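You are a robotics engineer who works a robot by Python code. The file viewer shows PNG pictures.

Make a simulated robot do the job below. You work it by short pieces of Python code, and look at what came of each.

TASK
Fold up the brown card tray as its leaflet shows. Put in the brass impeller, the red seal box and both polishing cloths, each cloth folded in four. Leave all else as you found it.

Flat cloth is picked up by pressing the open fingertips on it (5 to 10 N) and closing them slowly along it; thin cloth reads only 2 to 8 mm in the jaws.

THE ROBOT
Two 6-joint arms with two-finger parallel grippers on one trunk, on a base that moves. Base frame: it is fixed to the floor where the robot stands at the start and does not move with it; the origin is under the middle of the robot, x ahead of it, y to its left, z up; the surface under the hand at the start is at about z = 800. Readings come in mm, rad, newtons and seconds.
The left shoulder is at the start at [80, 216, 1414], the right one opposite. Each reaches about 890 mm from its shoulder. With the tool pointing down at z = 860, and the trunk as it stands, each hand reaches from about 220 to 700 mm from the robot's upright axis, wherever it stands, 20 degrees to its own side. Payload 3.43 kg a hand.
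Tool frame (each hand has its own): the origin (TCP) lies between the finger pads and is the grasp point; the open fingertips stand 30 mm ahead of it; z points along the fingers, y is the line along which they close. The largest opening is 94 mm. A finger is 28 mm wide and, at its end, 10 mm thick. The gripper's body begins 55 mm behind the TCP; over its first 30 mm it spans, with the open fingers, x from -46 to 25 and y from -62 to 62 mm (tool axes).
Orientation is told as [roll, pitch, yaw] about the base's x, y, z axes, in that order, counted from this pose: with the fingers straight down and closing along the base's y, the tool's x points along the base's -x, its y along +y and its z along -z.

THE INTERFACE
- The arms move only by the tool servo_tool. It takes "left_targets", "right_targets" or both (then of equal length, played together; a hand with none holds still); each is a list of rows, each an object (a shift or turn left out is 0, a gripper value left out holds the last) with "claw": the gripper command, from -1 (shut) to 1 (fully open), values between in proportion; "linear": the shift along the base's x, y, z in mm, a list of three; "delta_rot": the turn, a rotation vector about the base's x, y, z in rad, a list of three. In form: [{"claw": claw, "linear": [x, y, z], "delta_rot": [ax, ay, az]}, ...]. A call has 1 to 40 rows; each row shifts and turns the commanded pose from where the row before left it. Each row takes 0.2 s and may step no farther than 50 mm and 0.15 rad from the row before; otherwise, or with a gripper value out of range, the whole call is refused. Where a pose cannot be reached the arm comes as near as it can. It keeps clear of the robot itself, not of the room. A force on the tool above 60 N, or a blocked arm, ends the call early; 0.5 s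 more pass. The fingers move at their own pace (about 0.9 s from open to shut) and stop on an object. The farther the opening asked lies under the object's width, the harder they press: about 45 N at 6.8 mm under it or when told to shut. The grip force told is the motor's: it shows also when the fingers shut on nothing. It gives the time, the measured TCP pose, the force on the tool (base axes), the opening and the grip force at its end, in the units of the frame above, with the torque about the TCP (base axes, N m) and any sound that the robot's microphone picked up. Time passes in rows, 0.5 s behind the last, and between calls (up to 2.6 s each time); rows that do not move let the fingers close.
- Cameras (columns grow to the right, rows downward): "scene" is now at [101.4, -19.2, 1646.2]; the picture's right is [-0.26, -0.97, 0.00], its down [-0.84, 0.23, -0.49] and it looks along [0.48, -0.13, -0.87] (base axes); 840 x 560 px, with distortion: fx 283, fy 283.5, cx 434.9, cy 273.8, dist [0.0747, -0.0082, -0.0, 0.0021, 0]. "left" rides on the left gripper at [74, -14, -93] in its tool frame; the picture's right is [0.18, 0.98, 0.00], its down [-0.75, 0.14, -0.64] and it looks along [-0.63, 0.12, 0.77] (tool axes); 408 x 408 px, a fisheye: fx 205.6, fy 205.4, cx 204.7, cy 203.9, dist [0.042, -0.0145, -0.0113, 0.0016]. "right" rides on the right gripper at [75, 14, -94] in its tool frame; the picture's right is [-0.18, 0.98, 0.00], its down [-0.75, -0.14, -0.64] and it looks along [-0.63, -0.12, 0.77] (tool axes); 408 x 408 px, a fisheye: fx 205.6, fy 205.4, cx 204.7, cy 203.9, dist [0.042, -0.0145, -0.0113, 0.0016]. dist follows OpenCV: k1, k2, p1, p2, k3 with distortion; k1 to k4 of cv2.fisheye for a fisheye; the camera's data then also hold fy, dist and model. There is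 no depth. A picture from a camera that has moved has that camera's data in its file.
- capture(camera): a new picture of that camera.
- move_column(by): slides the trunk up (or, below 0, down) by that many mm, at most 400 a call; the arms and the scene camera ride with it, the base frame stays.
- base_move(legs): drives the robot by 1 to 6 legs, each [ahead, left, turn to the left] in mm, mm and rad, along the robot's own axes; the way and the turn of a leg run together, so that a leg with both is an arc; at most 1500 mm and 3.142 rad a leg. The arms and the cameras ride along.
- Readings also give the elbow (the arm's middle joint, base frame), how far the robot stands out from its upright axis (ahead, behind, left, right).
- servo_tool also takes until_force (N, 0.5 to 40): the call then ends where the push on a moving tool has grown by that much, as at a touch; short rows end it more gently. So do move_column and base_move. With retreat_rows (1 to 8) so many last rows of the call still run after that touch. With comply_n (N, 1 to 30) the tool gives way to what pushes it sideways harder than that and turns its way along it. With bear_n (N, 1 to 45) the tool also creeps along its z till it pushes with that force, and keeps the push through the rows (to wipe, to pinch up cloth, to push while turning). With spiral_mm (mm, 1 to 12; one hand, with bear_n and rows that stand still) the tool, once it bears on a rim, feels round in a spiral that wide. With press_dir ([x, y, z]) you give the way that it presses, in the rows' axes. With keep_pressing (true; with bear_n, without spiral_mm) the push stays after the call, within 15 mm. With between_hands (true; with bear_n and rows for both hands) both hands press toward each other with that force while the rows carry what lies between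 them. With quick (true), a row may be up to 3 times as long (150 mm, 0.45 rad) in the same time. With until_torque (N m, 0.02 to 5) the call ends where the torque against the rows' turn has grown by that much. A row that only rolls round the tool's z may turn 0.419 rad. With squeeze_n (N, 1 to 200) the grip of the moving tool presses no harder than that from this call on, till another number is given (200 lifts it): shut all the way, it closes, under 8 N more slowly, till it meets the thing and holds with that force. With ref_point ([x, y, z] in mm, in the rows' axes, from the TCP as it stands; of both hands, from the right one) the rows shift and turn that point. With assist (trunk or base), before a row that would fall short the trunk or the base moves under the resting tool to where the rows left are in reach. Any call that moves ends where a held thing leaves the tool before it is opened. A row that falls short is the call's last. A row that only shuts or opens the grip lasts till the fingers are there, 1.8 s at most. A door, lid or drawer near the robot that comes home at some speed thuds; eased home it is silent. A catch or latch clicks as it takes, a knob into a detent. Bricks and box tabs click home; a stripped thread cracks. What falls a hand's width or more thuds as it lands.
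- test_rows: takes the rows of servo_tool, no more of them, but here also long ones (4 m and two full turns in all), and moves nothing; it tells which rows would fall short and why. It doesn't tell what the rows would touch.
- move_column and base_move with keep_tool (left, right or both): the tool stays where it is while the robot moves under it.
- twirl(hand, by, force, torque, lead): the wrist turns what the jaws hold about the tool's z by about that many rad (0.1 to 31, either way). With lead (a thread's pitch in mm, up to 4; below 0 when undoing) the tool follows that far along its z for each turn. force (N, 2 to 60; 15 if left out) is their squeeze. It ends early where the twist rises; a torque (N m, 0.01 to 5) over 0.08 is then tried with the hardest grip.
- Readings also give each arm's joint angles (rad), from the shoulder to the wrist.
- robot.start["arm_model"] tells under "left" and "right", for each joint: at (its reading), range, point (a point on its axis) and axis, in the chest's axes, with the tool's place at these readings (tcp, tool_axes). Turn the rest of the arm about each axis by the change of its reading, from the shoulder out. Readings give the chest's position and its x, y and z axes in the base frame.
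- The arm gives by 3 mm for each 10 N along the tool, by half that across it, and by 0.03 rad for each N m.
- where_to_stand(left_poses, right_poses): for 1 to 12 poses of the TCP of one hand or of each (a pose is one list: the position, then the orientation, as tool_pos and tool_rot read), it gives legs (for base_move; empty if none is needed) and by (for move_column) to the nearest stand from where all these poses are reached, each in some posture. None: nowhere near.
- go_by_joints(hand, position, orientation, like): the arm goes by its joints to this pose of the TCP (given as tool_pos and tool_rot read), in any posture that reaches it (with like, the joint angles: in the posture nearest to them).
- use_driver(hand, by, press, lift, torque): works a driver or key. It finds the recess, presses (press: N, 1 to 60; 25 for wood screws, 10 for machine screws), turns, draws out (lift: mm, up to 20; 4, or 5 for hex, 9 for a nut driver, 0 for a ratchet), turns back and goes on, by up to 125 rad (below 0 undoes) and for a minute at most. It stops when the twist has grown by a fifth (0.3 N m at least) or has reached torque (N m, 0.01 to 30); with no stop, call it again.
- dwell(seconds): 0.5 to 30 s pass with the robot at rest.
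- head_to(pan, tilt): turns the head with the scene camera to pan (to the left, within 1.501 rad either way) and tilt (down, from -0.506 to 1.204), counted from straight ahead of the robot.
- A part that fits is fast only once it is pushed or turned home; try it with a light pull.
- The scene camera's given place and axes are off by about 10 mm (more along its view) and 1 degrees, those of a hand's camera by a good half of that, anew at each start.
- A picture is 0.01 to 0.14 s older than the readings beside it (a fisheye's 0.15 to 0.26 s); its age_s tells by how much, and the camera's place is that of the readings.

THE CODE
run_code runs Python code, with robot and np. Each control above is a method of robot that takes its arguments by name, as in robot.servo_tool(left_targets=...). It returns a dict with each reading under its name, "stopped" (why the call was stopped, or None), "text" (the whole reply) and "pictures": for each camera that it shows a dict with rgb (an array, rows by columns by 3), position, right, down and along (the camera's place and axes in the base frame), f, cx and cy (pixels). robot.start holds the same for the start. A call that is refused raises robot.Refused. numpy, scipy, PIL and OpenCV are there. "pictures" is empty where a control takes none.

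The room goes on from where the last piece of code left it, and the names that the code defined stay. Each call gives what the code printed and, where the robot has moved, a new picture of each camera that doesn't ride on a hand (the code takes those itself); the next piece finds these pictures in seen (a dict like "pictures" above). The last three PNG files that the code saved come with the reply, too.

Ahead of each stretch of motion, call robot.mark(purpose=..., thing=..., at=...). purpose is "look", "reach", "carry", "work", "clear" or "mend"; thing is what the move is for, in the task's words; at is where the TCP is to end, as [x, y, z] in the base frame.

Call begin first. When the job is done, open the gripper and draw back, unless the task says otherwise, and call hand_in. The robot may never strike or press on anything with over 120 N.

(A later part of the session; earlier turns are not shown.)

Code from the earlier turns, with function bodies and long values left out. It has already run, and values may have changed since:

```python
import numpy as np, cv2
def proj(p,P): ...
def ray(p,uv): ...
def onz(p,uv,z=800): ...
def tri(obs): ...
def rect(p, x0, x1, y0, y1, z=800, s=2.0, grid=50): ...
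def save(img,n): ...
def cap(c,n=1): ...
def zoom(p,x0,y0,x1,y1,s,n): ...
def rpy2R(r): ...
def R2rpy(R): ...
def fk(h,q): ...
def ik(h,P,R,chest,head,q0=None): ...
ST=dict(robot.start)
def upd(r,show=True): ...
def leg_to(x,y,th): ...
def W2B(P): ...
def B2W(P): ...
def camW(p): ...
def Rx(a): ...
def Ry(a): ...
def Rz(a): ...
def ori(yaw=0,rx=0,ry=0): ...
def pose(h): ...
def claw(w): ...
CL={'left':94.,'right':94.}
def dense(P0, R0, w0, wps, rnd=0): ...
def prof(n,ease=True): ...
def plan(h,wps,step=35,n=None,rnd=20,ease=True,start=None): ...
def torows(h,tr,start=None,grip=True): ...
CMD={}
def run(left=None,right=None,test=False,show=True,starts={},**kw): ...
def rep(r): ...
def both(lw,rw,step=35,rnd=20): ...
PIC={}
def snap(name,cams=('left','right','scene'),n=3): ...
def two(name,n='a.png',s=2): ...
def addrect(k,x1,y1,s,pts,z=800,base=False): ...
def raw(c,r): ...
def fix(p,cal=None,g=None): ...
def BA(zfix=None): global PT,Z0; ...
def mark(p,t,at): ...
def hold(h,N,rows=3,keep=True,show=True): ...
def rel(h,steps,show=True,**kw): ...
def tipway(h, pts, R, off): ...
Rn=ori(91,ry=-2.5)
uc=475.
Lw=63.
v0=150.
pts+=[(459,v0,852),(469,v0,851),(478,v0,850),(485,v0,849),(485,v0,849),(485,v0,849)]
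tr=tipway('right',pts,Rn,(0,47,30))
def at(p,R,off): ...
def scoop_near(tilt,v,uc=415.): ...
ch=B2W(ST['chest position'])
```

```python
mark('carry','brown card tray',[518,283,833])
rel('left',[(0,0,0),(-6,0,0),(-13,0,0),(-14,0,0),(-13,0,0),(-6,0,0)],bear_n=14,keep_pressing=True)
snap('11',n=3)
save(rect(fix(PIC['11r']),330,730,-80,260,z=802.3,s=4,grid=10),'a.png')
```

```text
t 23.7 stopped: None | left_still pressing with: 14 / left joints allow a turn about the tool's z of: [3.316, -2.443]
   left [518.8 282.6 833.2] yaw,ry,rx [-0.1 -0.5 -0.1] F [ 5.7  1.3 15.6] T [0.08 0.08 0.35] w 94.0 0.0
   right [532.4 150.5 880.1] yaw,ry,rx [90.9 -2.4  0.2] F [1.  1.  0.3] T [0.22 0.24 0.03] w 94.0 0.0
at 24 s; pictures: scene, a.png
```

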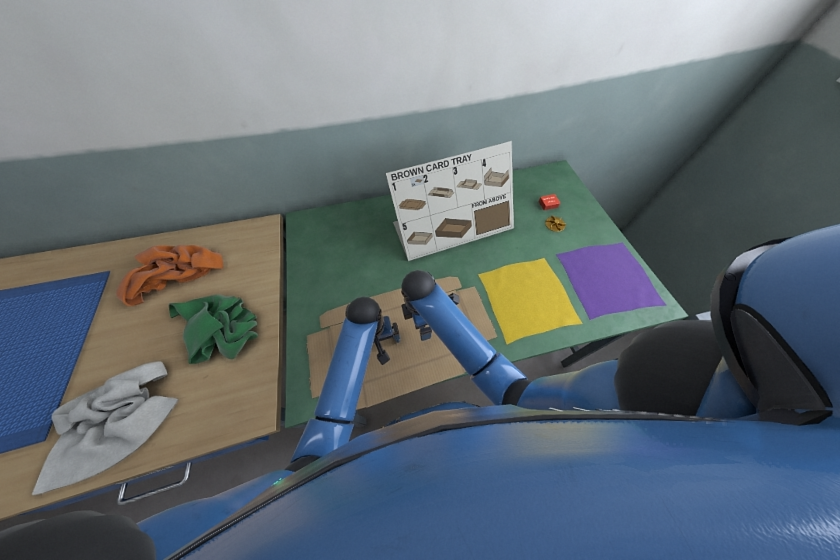

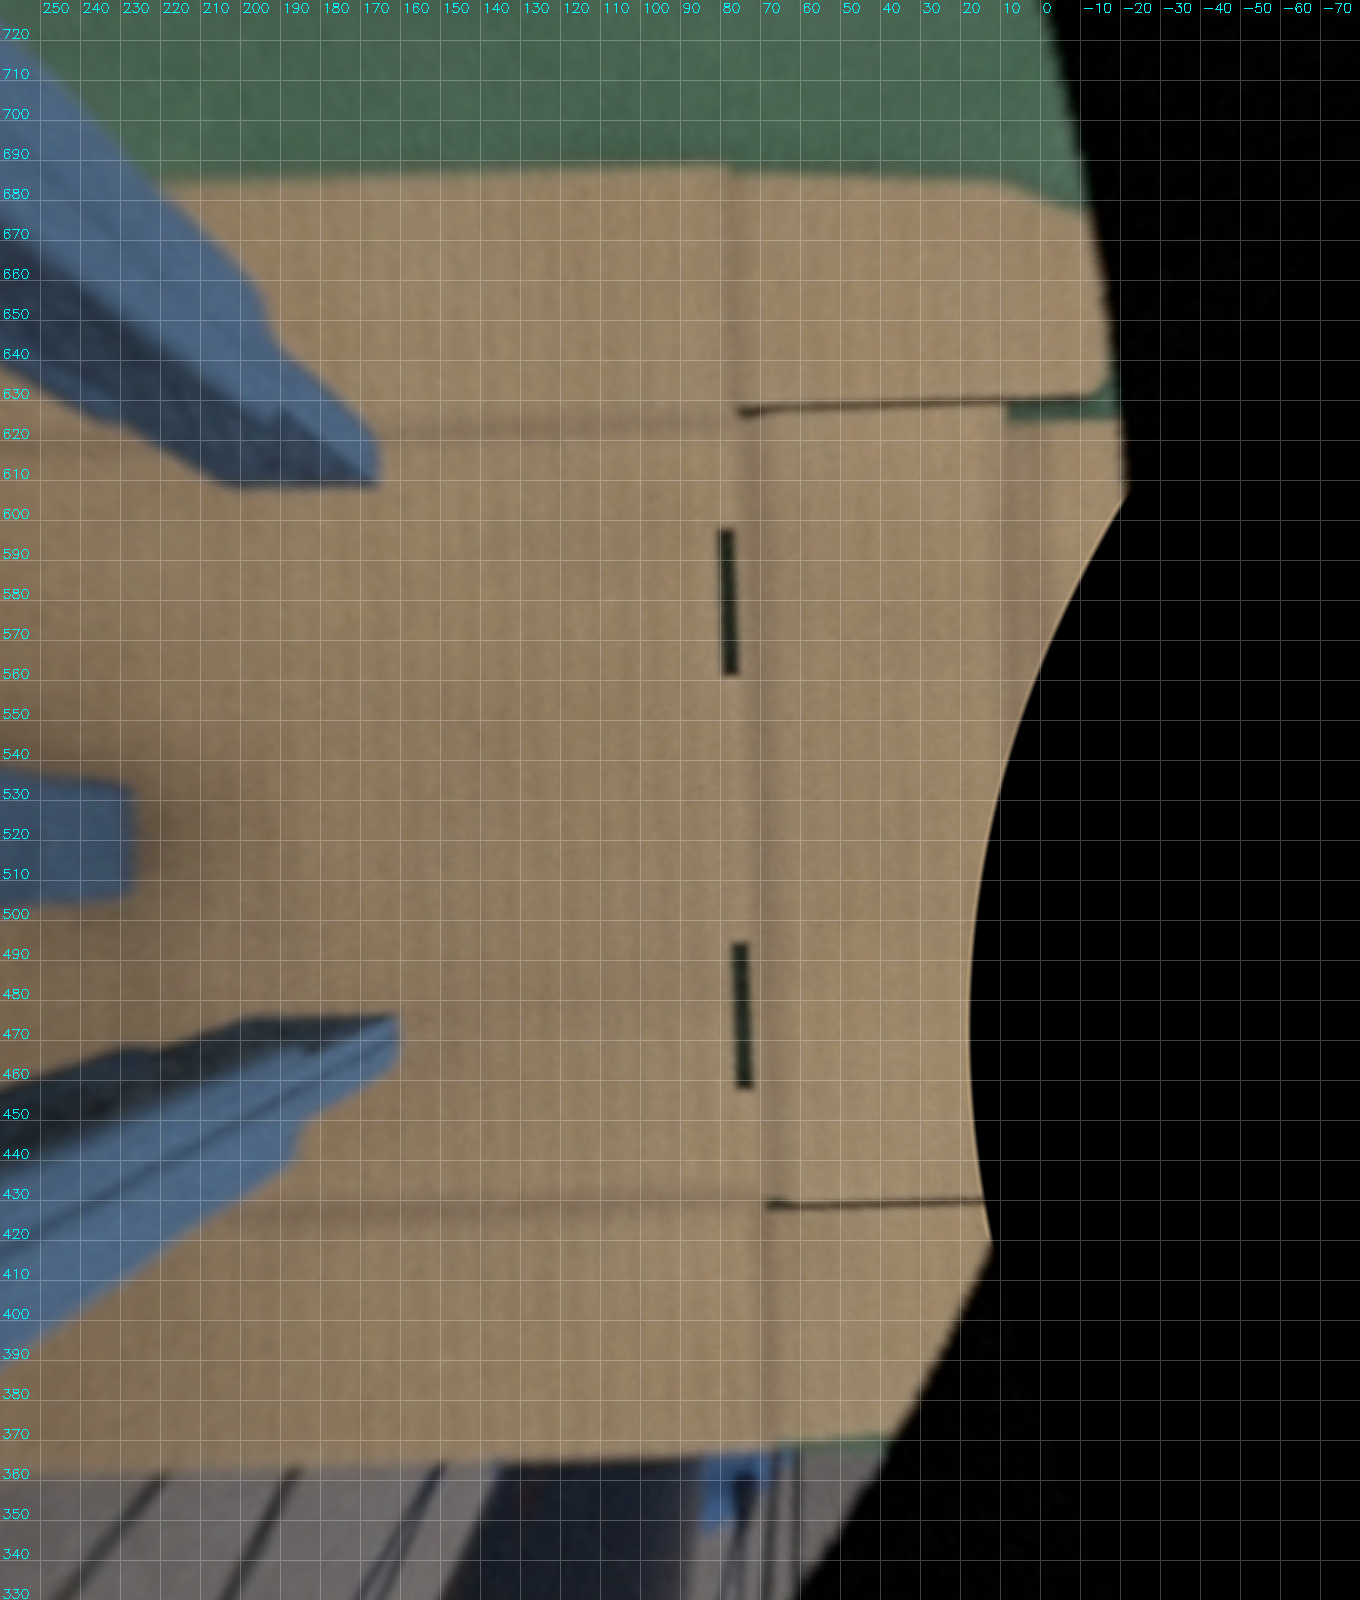

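```python
hold('left',42,rows=2,show=False)
uc=428.3; v0=148.; yw=91.5
def PP(p,t,off,w=None):
    R=ori(yw,ry=-t); return (at(p,R,off),R,CL['right'] if w is None else w)
TIPo=(0,47,30); C=(0,47,22)
ap=plan('right',[PP((372,v0,838),14,TIPo),PP((358,v0,818),20,TIPo),PP((359,v0,797),27,TIPo)],step=28,rnd=8)
arc=[PP((362,v0,800.5),30,C)]
for a,t,d in ((0,30,1),(6,30,2),(15,30,2.5),(25,30,3),(35,28,3.5),(45,24,4),(45,24,4),(45,24,4),(45,24,4)):
    arc.append(PP((uc-64*np.cos(np.radians(a))+d,v0,801+64*np.sin(np.radians(a))),t,C))
tr=ap+arc
print(run(right=tr,test=True))
mark('work','brown card tray',tr[-1][0])
run(right=tr); print(tr[-1][0])
snap('12',n=1); two('12')
```

```text
every row is in reach
t 28.0 stopped: None | left_mean force: [6.39, 1.64, 40.84] / left_still pressing with: 42 / right_mean force: [-8.65, 2.82, 0.42] / right joints allow a turn about the tool's z of: [3.665, -2.269]
   left [519.6 281.9 833.1] yaw,ry,rx [ 0.6 -0.8 -0.1] F [ 5.6  3.8 40.9] T [0.11 0.22 0.51] w 93.8 0.0
   right [417.6 148.2 885.1] yaw,ry,rx [ 91.9 -22.9  -0.3] F [-8.4 -0.1  0. ] T [0.09 0.7  0.05] w 94.0 0.2
[421.02 149.23 885.46]
at 28 s; pictures: scene, a.png
```

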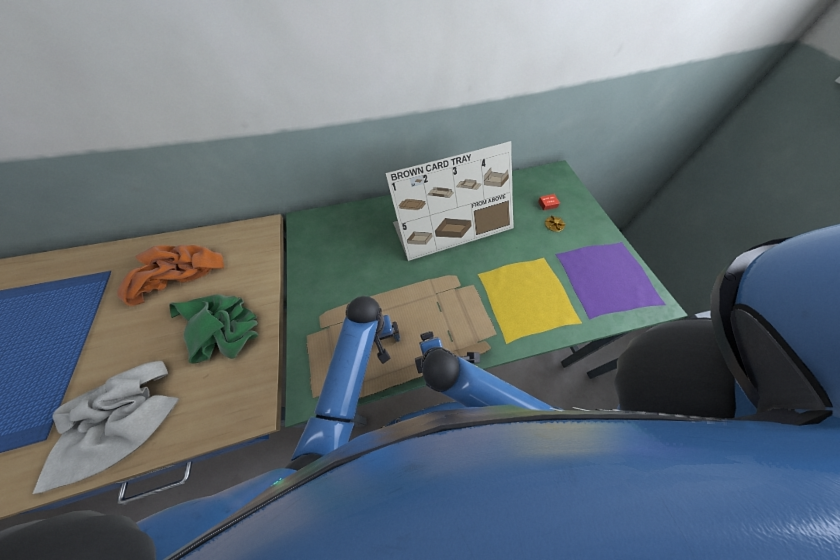

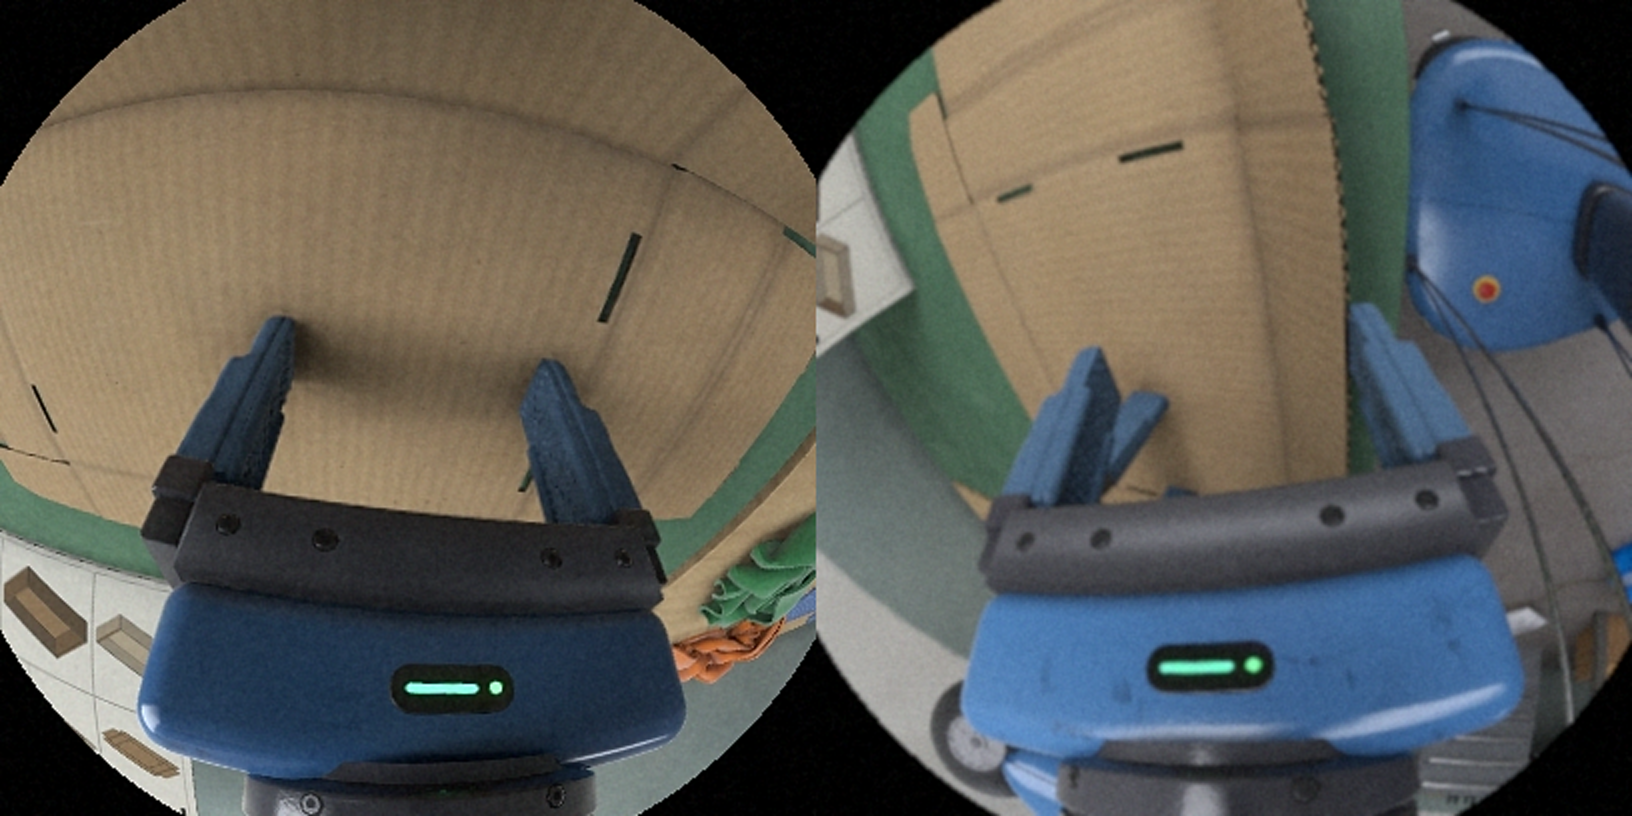

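```python
uc=430.
arc=[]
for a,t,d,dz in ((56,18,4,0),(68,11,4,-1),(80,5,4,-3),(91,0,3,-5)):
    arc.append(PP((uc-64*np.cos(np.radians(a))+d,v0,801+64*np.sin(np.radians(a))+dz),t,C))
for u,z in ((443,851),(451,850),(451.5,850),(445,851),(433,852),(422,853),(414,854)):
    arc.append(PP((u,v0,z),0,TIPo))
mark('work','brown card tray',arc[-1][0])
run(right=arc,starts={'right':CMD['right']}); print(arc[-1][0])
snap('13',n=3); two('13')
```

```text
t 30.8 stopped: None | left_still pressing with: 42 / right joints allow a turn about the tool's z of: [3.142, -1.92]
   left [519.7 282.  833. ] yaw,ry,rx [ 0.6 -0.7 -0.1] F [ 3.4  3.7 42. ] T [0.07 0.23 0.52] w 93.8 0.1
   right [461.5 148.4 883.9] yaw,ry,rx [91.5  0.1 -0.2] F [-0.9 -1.6 -0.6] T [0.43 0.2  0.06] w 94.0 0.0
[460.98 149.23 884.  ]
at 31 s; pictures: scene, a.png
```

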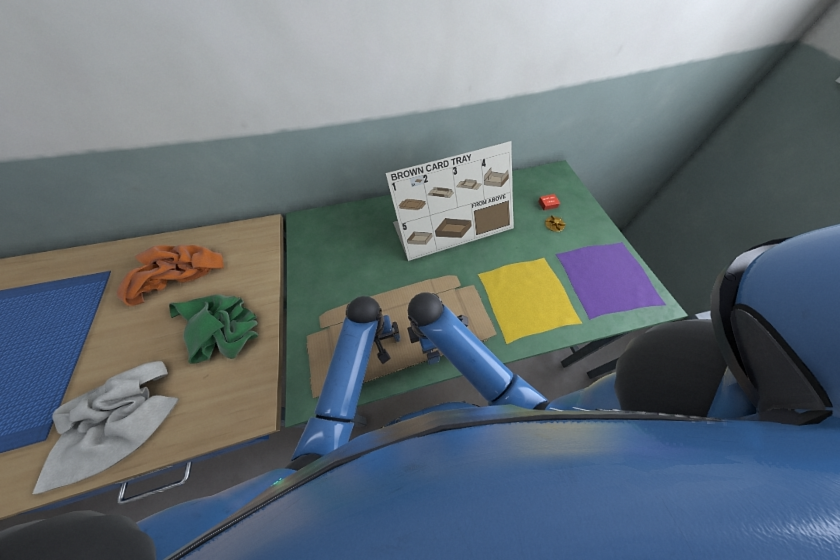

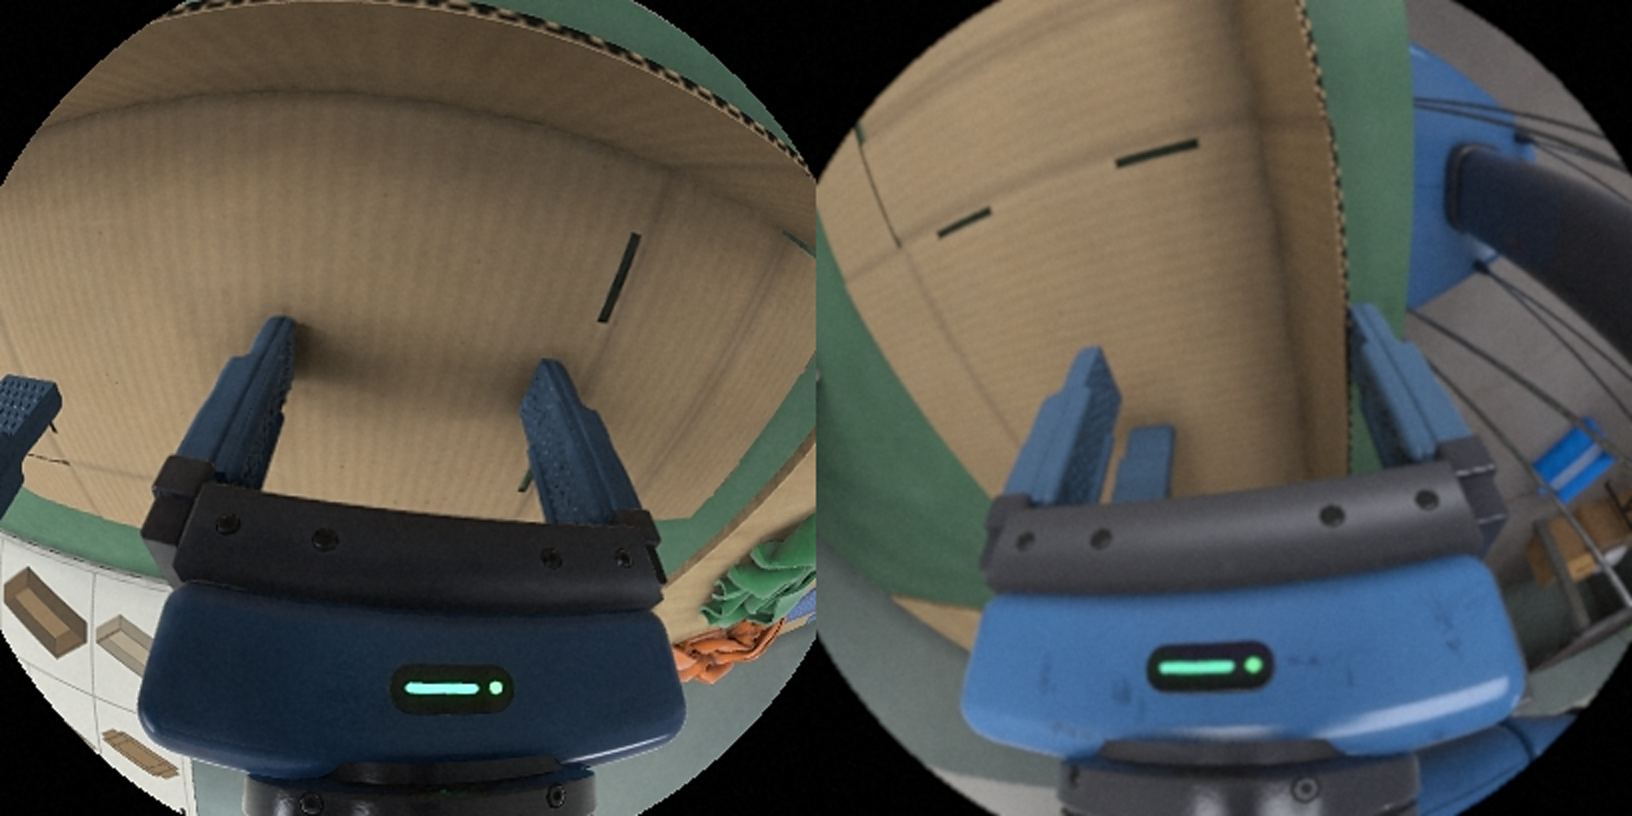

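```python
a=rect(fix(PIC['13r']),380,660,30,220,z=802.3,s=4.5,grid=10); b=rect(fix(PIC['13r']),380,660,30,220,z=863,s=4.5,grid=10)
save(np.hstack([a,b]),'a.png')
a=rect(fix(PIC['13l']),380,520,160,400,z=802.3,s=5,grid=10); b=rect(fix(PIC['13l']),380,520,160,400,z=863,s=5,grid=10)
save(np.vstack([a,b]),'b.png')
```

```text
at 31 s; pictures: a.png, b.png
```

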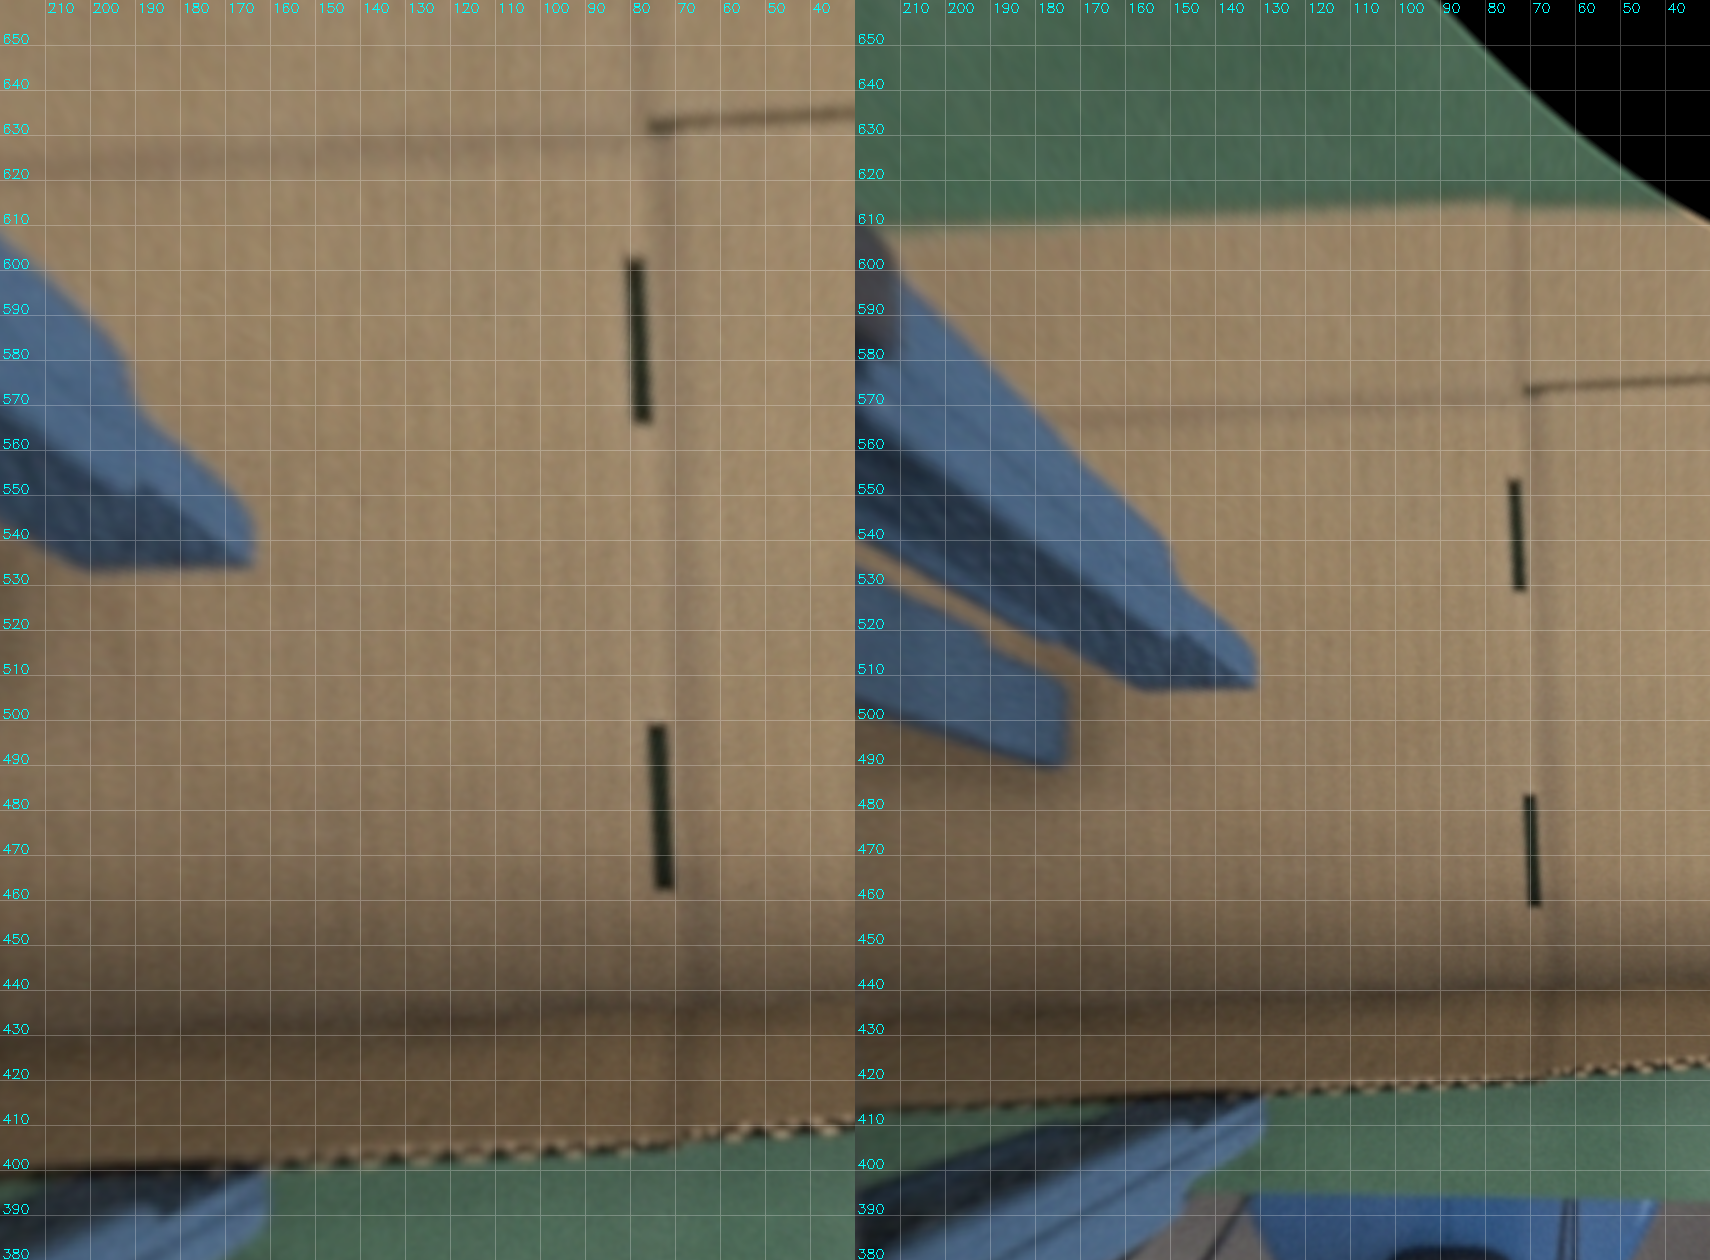

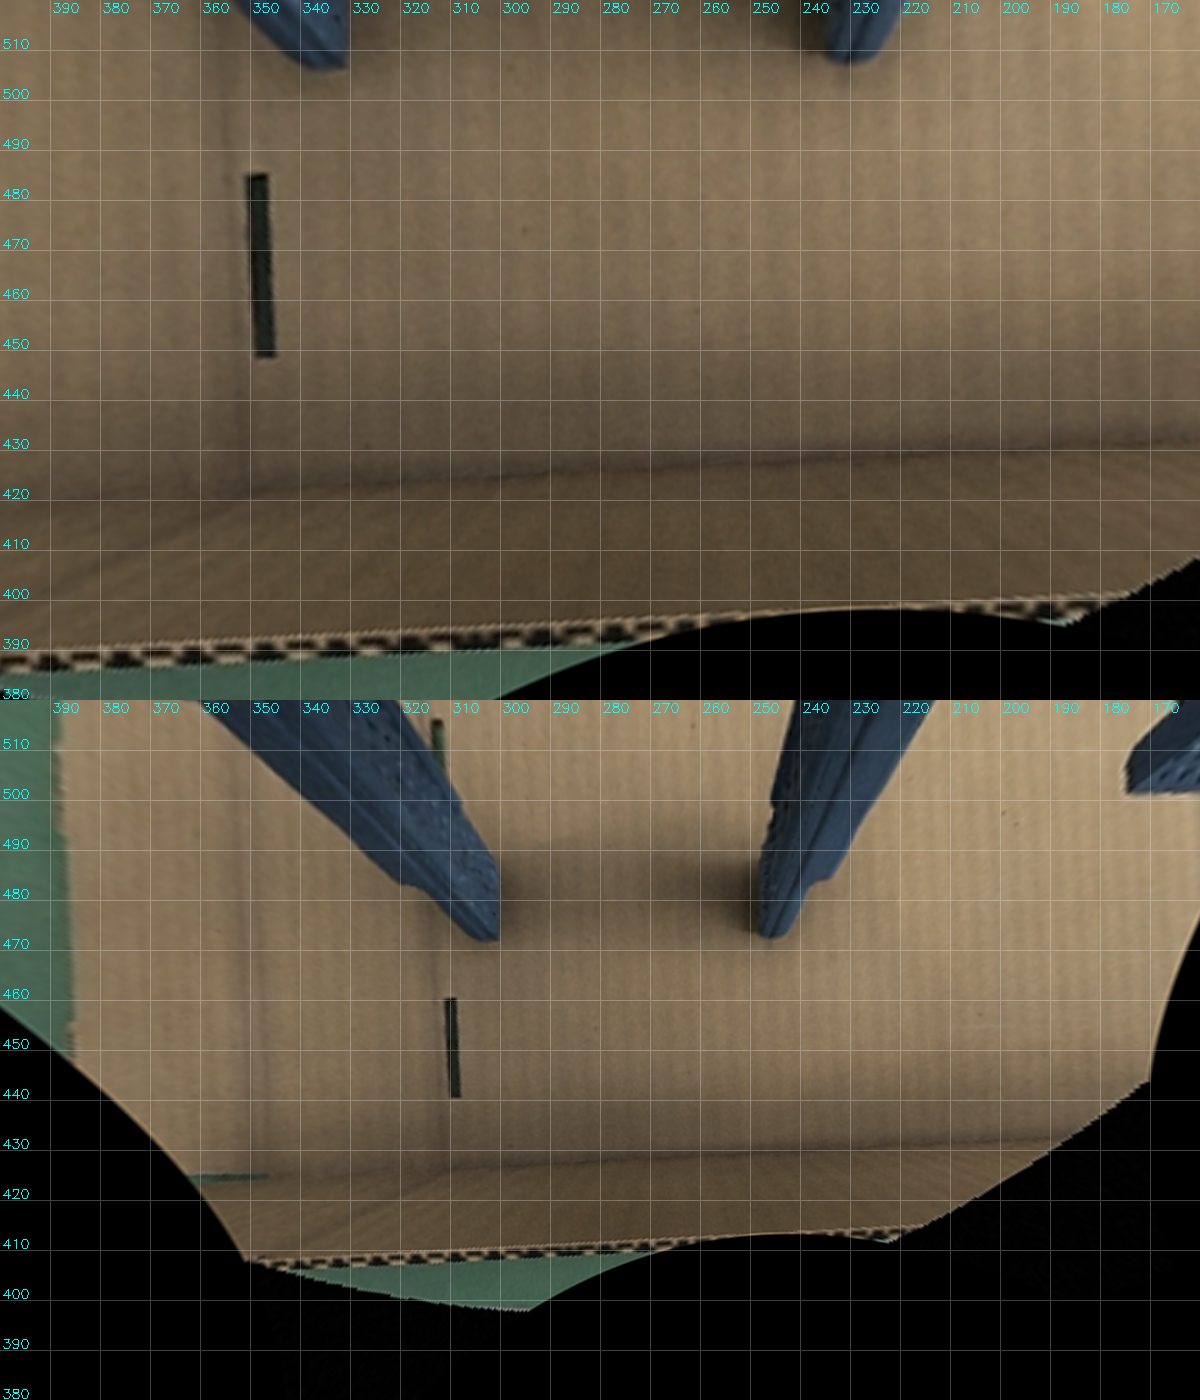

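```python
yw=92.8
arc=[PP((u,v0,z),0,TIPo) for u,z in ((424,853),(438,851),(451,847),(461,843),(467,839.5),(467.5,839),(461,843),(448,850),(433,853),(419,855),(412,856))]
mark('work','brown card tray',arc[-1][0])
run(right=arc,starts={'right':CMD['right']}); print(arc[-1][0])
snap('14',n=3)
a=rect(fix(PIC['14r']),380,660,30,220,z=802.3,s=4.5,grid=10); b=rect(fix(PIC['14r']),380,660,30,220,z=864,s=4.5,grid=10)
save(np.hstack([a,b]),'a.png')
```

```text
t 33.4 stopped: None | left_still pressing with: 42 / right joints allow a turn about the tool's z of: [3.142, -1.92]
   left [519.6 281.9 833. ] yaw,ry,rx [ 0.6 -0.7 -0.1] F [ 3.3  3.3 42.1] T [0.12 0.24 0.54] w 93.8 0.1
   right [459.  149.9 885.6] yaw,ry,rx [93.  -0.1 -0.2] F [ 1.1 -1.5 -1. ] T [0.59 0.53 0.16] w 94.0 0.1
[458.94 150.3  886.  ]
at 33 s; pictures: scene, a.png
```

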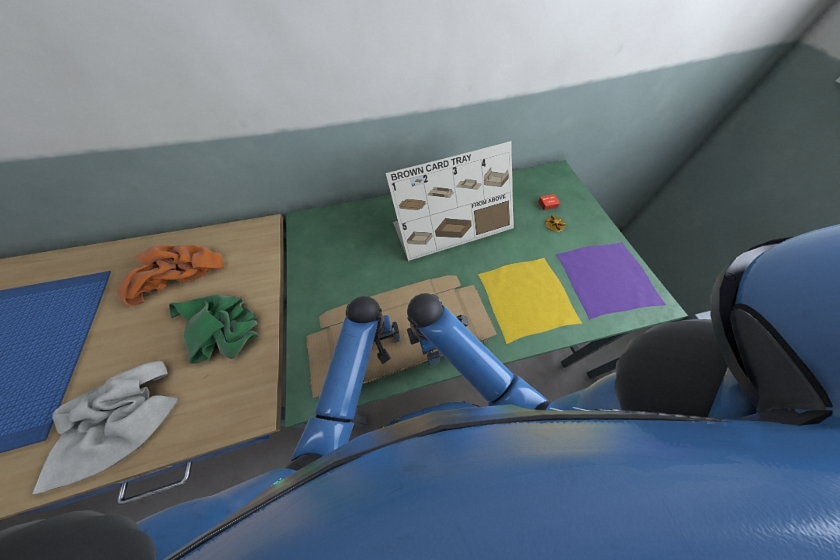

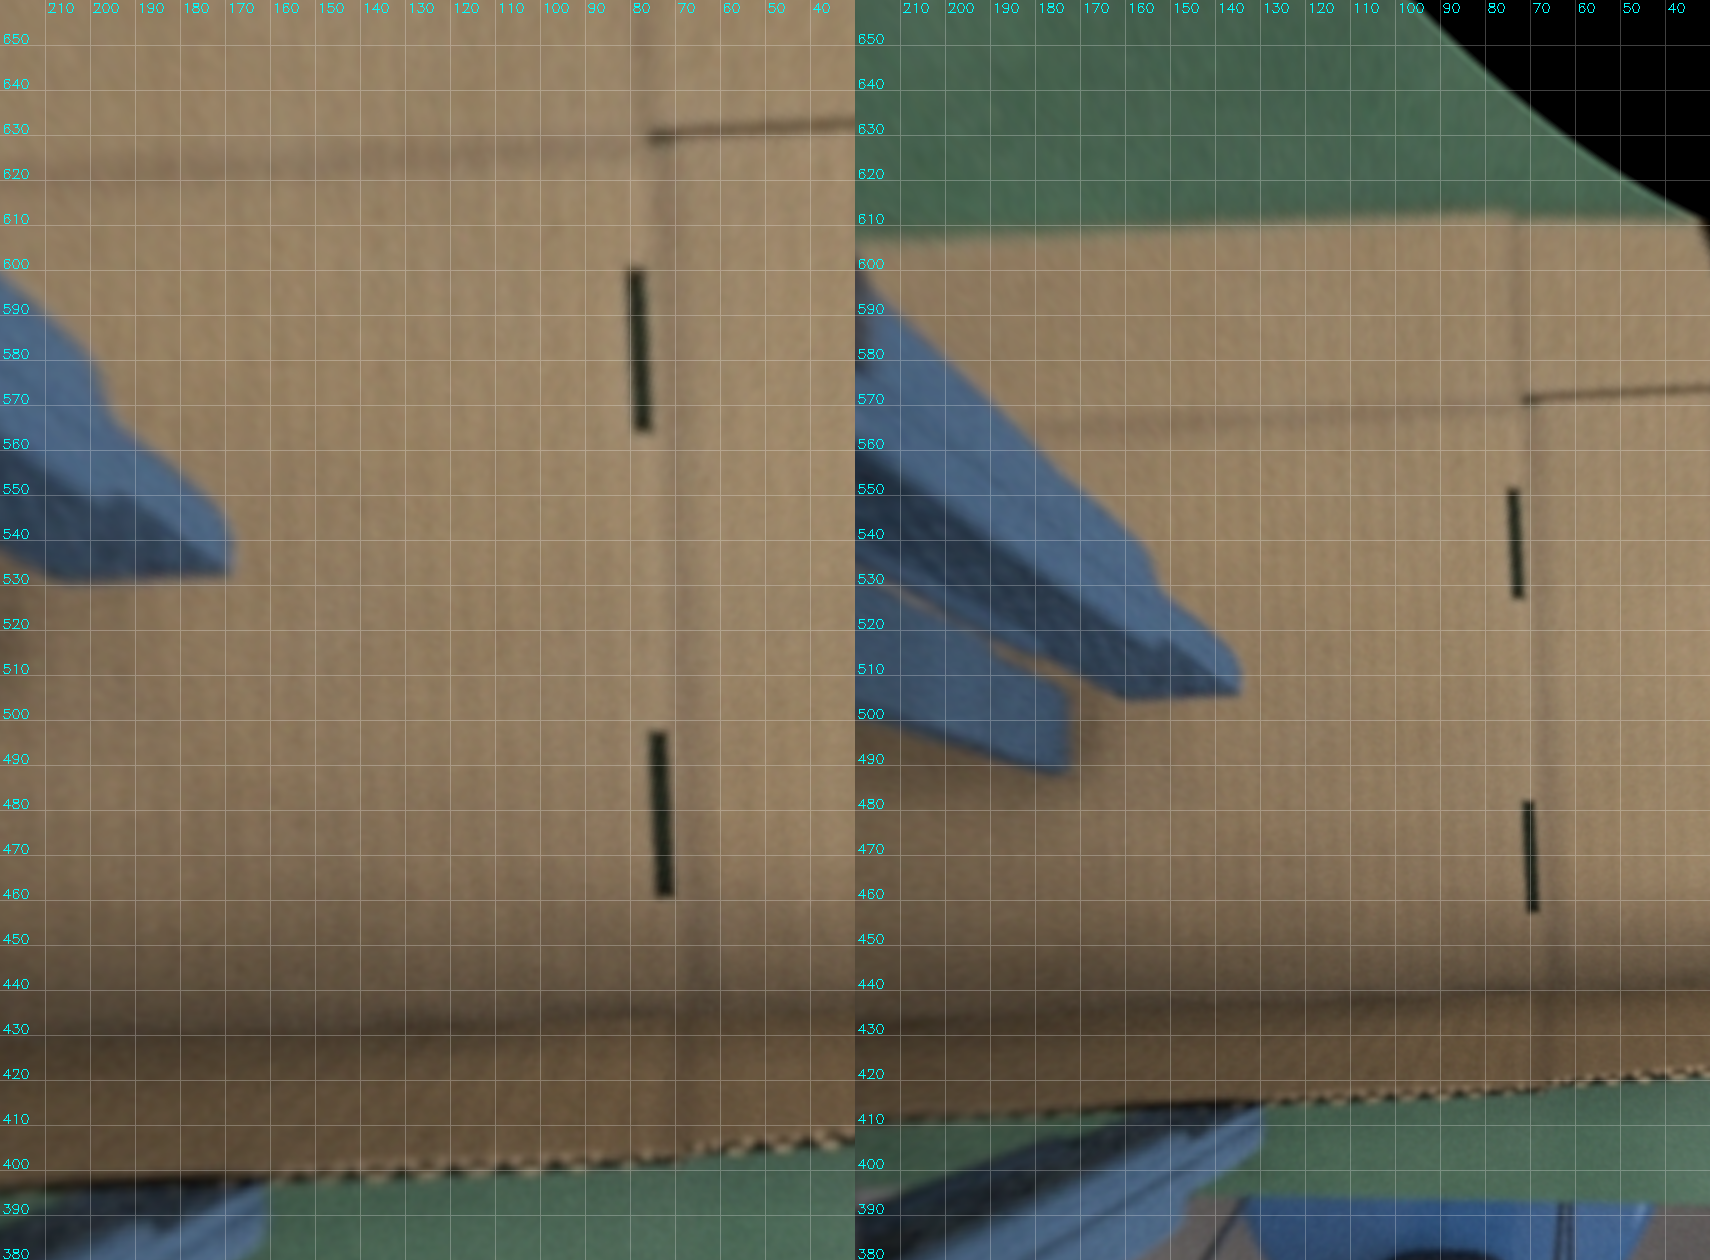

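```python
arc=[PP((u,v0,z),0,TIPo) for u,z in ((405,850),(394,841),(383,829),(376,820))]
mark('clear','brown card tray',arc[-1][0])
run(right=arc,starts={'right':CMD['right']}); print(arc[-1][0])
snap('15',n=3); two('15')
```

```text
t 35.2 stopped: None | left_still pressing with: 42 / right joints allow a turn about the tool's z of: [4.014, -1.92]
   left [519.6 281.9 833. ] yaw,ry,rx [ 0.6 -0.7 -0.1] F [ 3.4  3.4 42.2] T [0.11 0.24 0.52] w 93.8 0.0
   right [423.7 150.1 850.2] yaw,ry,rx [93.  -0.1 -0.2] F [ 0.7  0.5 -0.3] T [0.19 0.33 0.1 ] w 94.0 0.1
[422.94 150.3  850.  ]
at 35 s; pictures: scene, a.png
```

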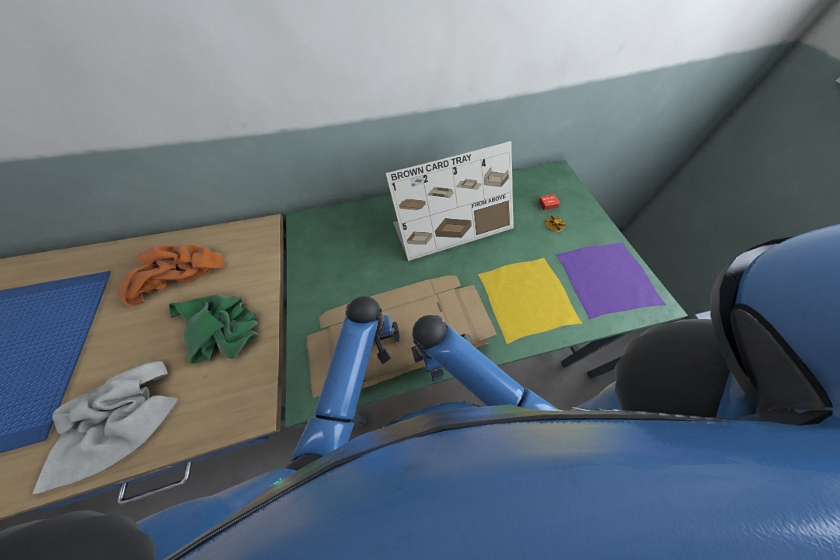

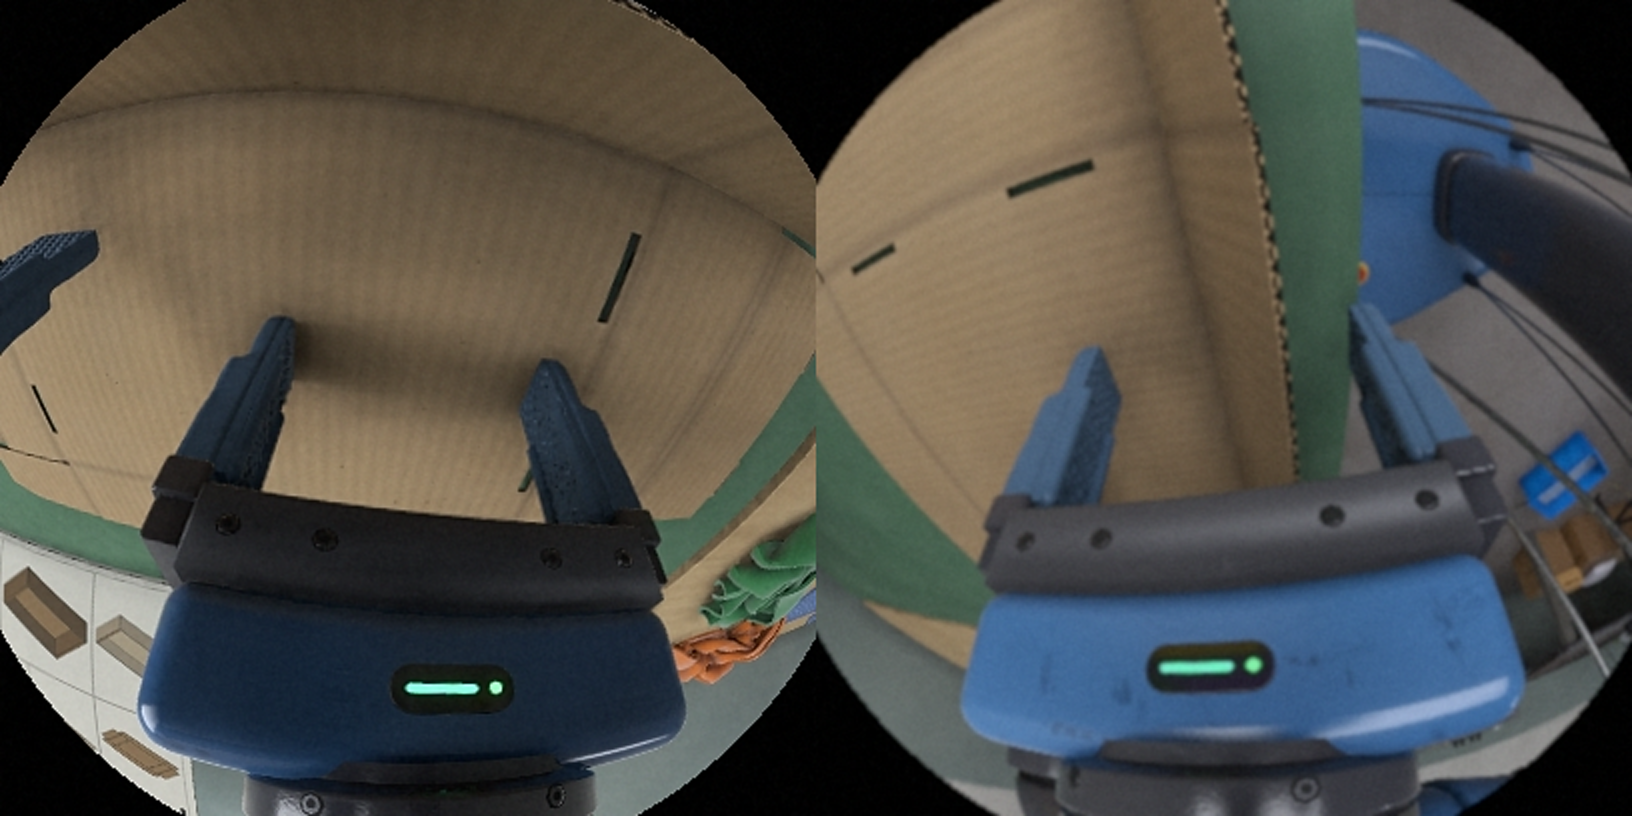

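```python
a=rect(fix(PIC['15r']),360,640,30,220,z=802.3,s=4.5,grid=10); b=rect(fix(PIC['15r']),360,640,30,220,z=859,s=4.5,grid=10)
save(np.hstack([a,b]),'a.png')
```

```text
at 35 s; pictures: a.png
```

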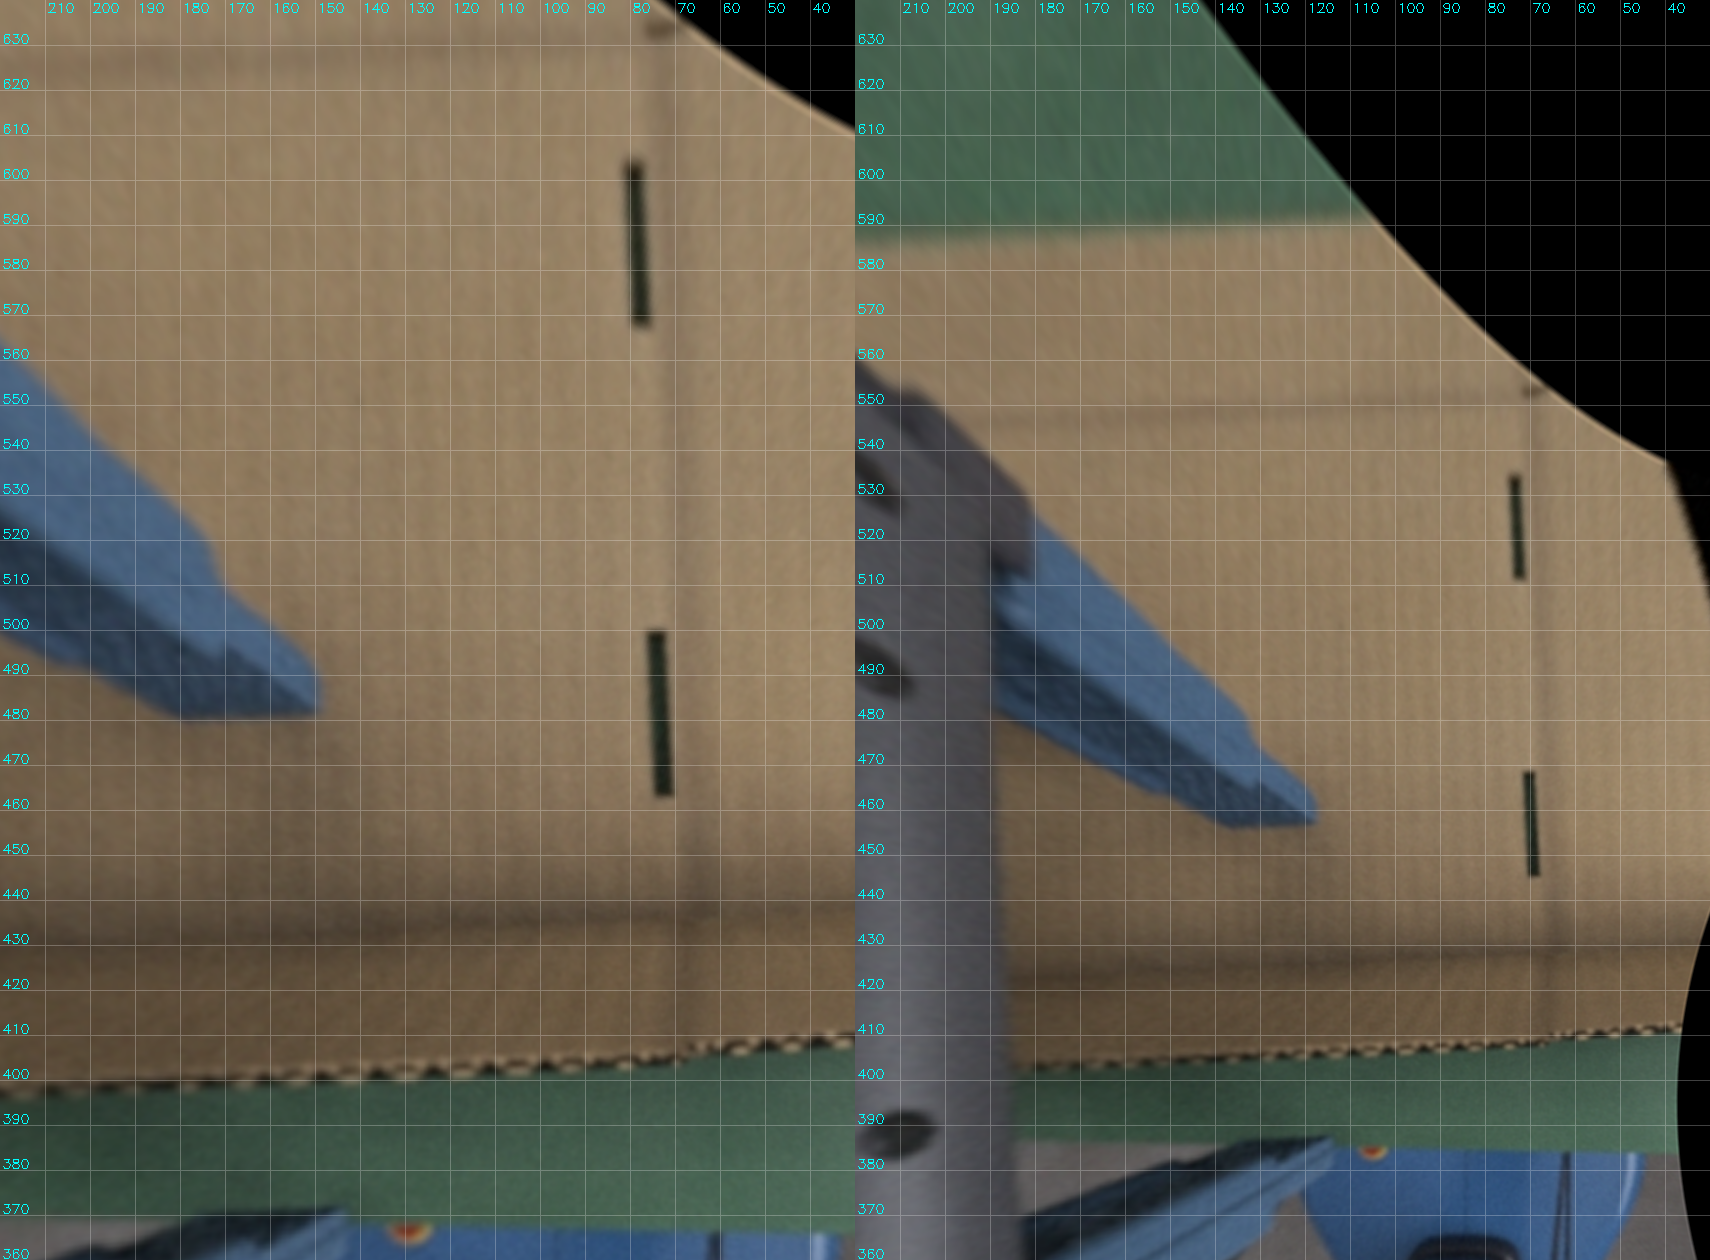

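```python
uc=431.8
def wallpt(a,r,pre=0,t=2.3,uc=None,s=1):
    a=np.radians(a); return (uc+s*(-r*np.cos(a)-(t-pre)*np.sin(a)), 802.3+r*np.sin(a)-(t-pre)*np.cos(a))
arc=[PP((u,v0,z),0,TIPo) for u,z in ((386,831),(402,845),(420,851))]
for a,pre in ((100,1),(118,2),(135,2.5),(150,2.5),(161,2.5),(165,2.5),(165,2.5),(165,2.5)):
    u,z=wallpt(a,51,pre,uc=uc); arc.append(PP((u,v0,z),0,TIPo))
mark('work','brown card tray',arc[-1][0])
run(right=arc,starts={'right':CMD['right']}); print(arc[-1][0])
snap('16',('left','right'),n=1)
arc=[]
for a in (155,135,112,90):
    u,z=wallpt(a,51,0,uc=uc); arc.append(PP((u,v0,z),0,TIPo))
arc+=[PP((u,v0,z),0,TIPo) for u,z in ((414,854),(404,855))]
run(right=arc,starts={'right':CMD['right']}); print(arc[-1][0])
snap('17',n=3); two('16','b.png')
a=rect(fix(PIC['17r']),380,660,30,220,z=802.3,s=4.5,grid=10); b=rect(fix(PIC['17r']),380,660,30,220,z=864,s=4.5,grid=10)
save(np.hstack([a,b]),'a.png')
```

```text
t 37.9 stopped: None | left_mean force: [6.89, -1.2, 41.75] / left_still pressing with: 42 / right_mean force: [-11.52, 5.1, 21.36] / right joints allow a turn about the tool's z of: [2.443, -1.745]
   left [519.6 281.9 833.1] yaw,ry,rx [ 0.6 -0.8 -0.1] F [ 5.1  0.8 42.6] T [0.12 0.26 0.54] w 93.8 0.0
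   right [526.3 150.6 852.7] yaw,ry,rx [93.   2.1 -0.1] F [-9.7  1.2 13. ] T [0.25 1.07 0.09] w 94.0 0.1
[528.06 150.3  845.31]
t 39.7 stopped: None | left_still pressing with: 42 / right joints allow a turn about the tool's z of: [4.014, -1.92]
   left [519.6 281.9 833. ] yaw,ry,rx [ 0.6 -0.7 -0.1] F [ 2.7  1.8 44. ] T [0.12 0.24 0.57] w 93.8 0.0
   right [450.8 149.1 885.8] yaw,ry,rx [93.  -0.2 -0.2] F [ 0.4 -0.3  0.9] T [0.34 0.34 0.01] w 94.0 0.1
[450.94 150.3  885.  ]
at 40 s; pictures: scene, b.png, a.png
```

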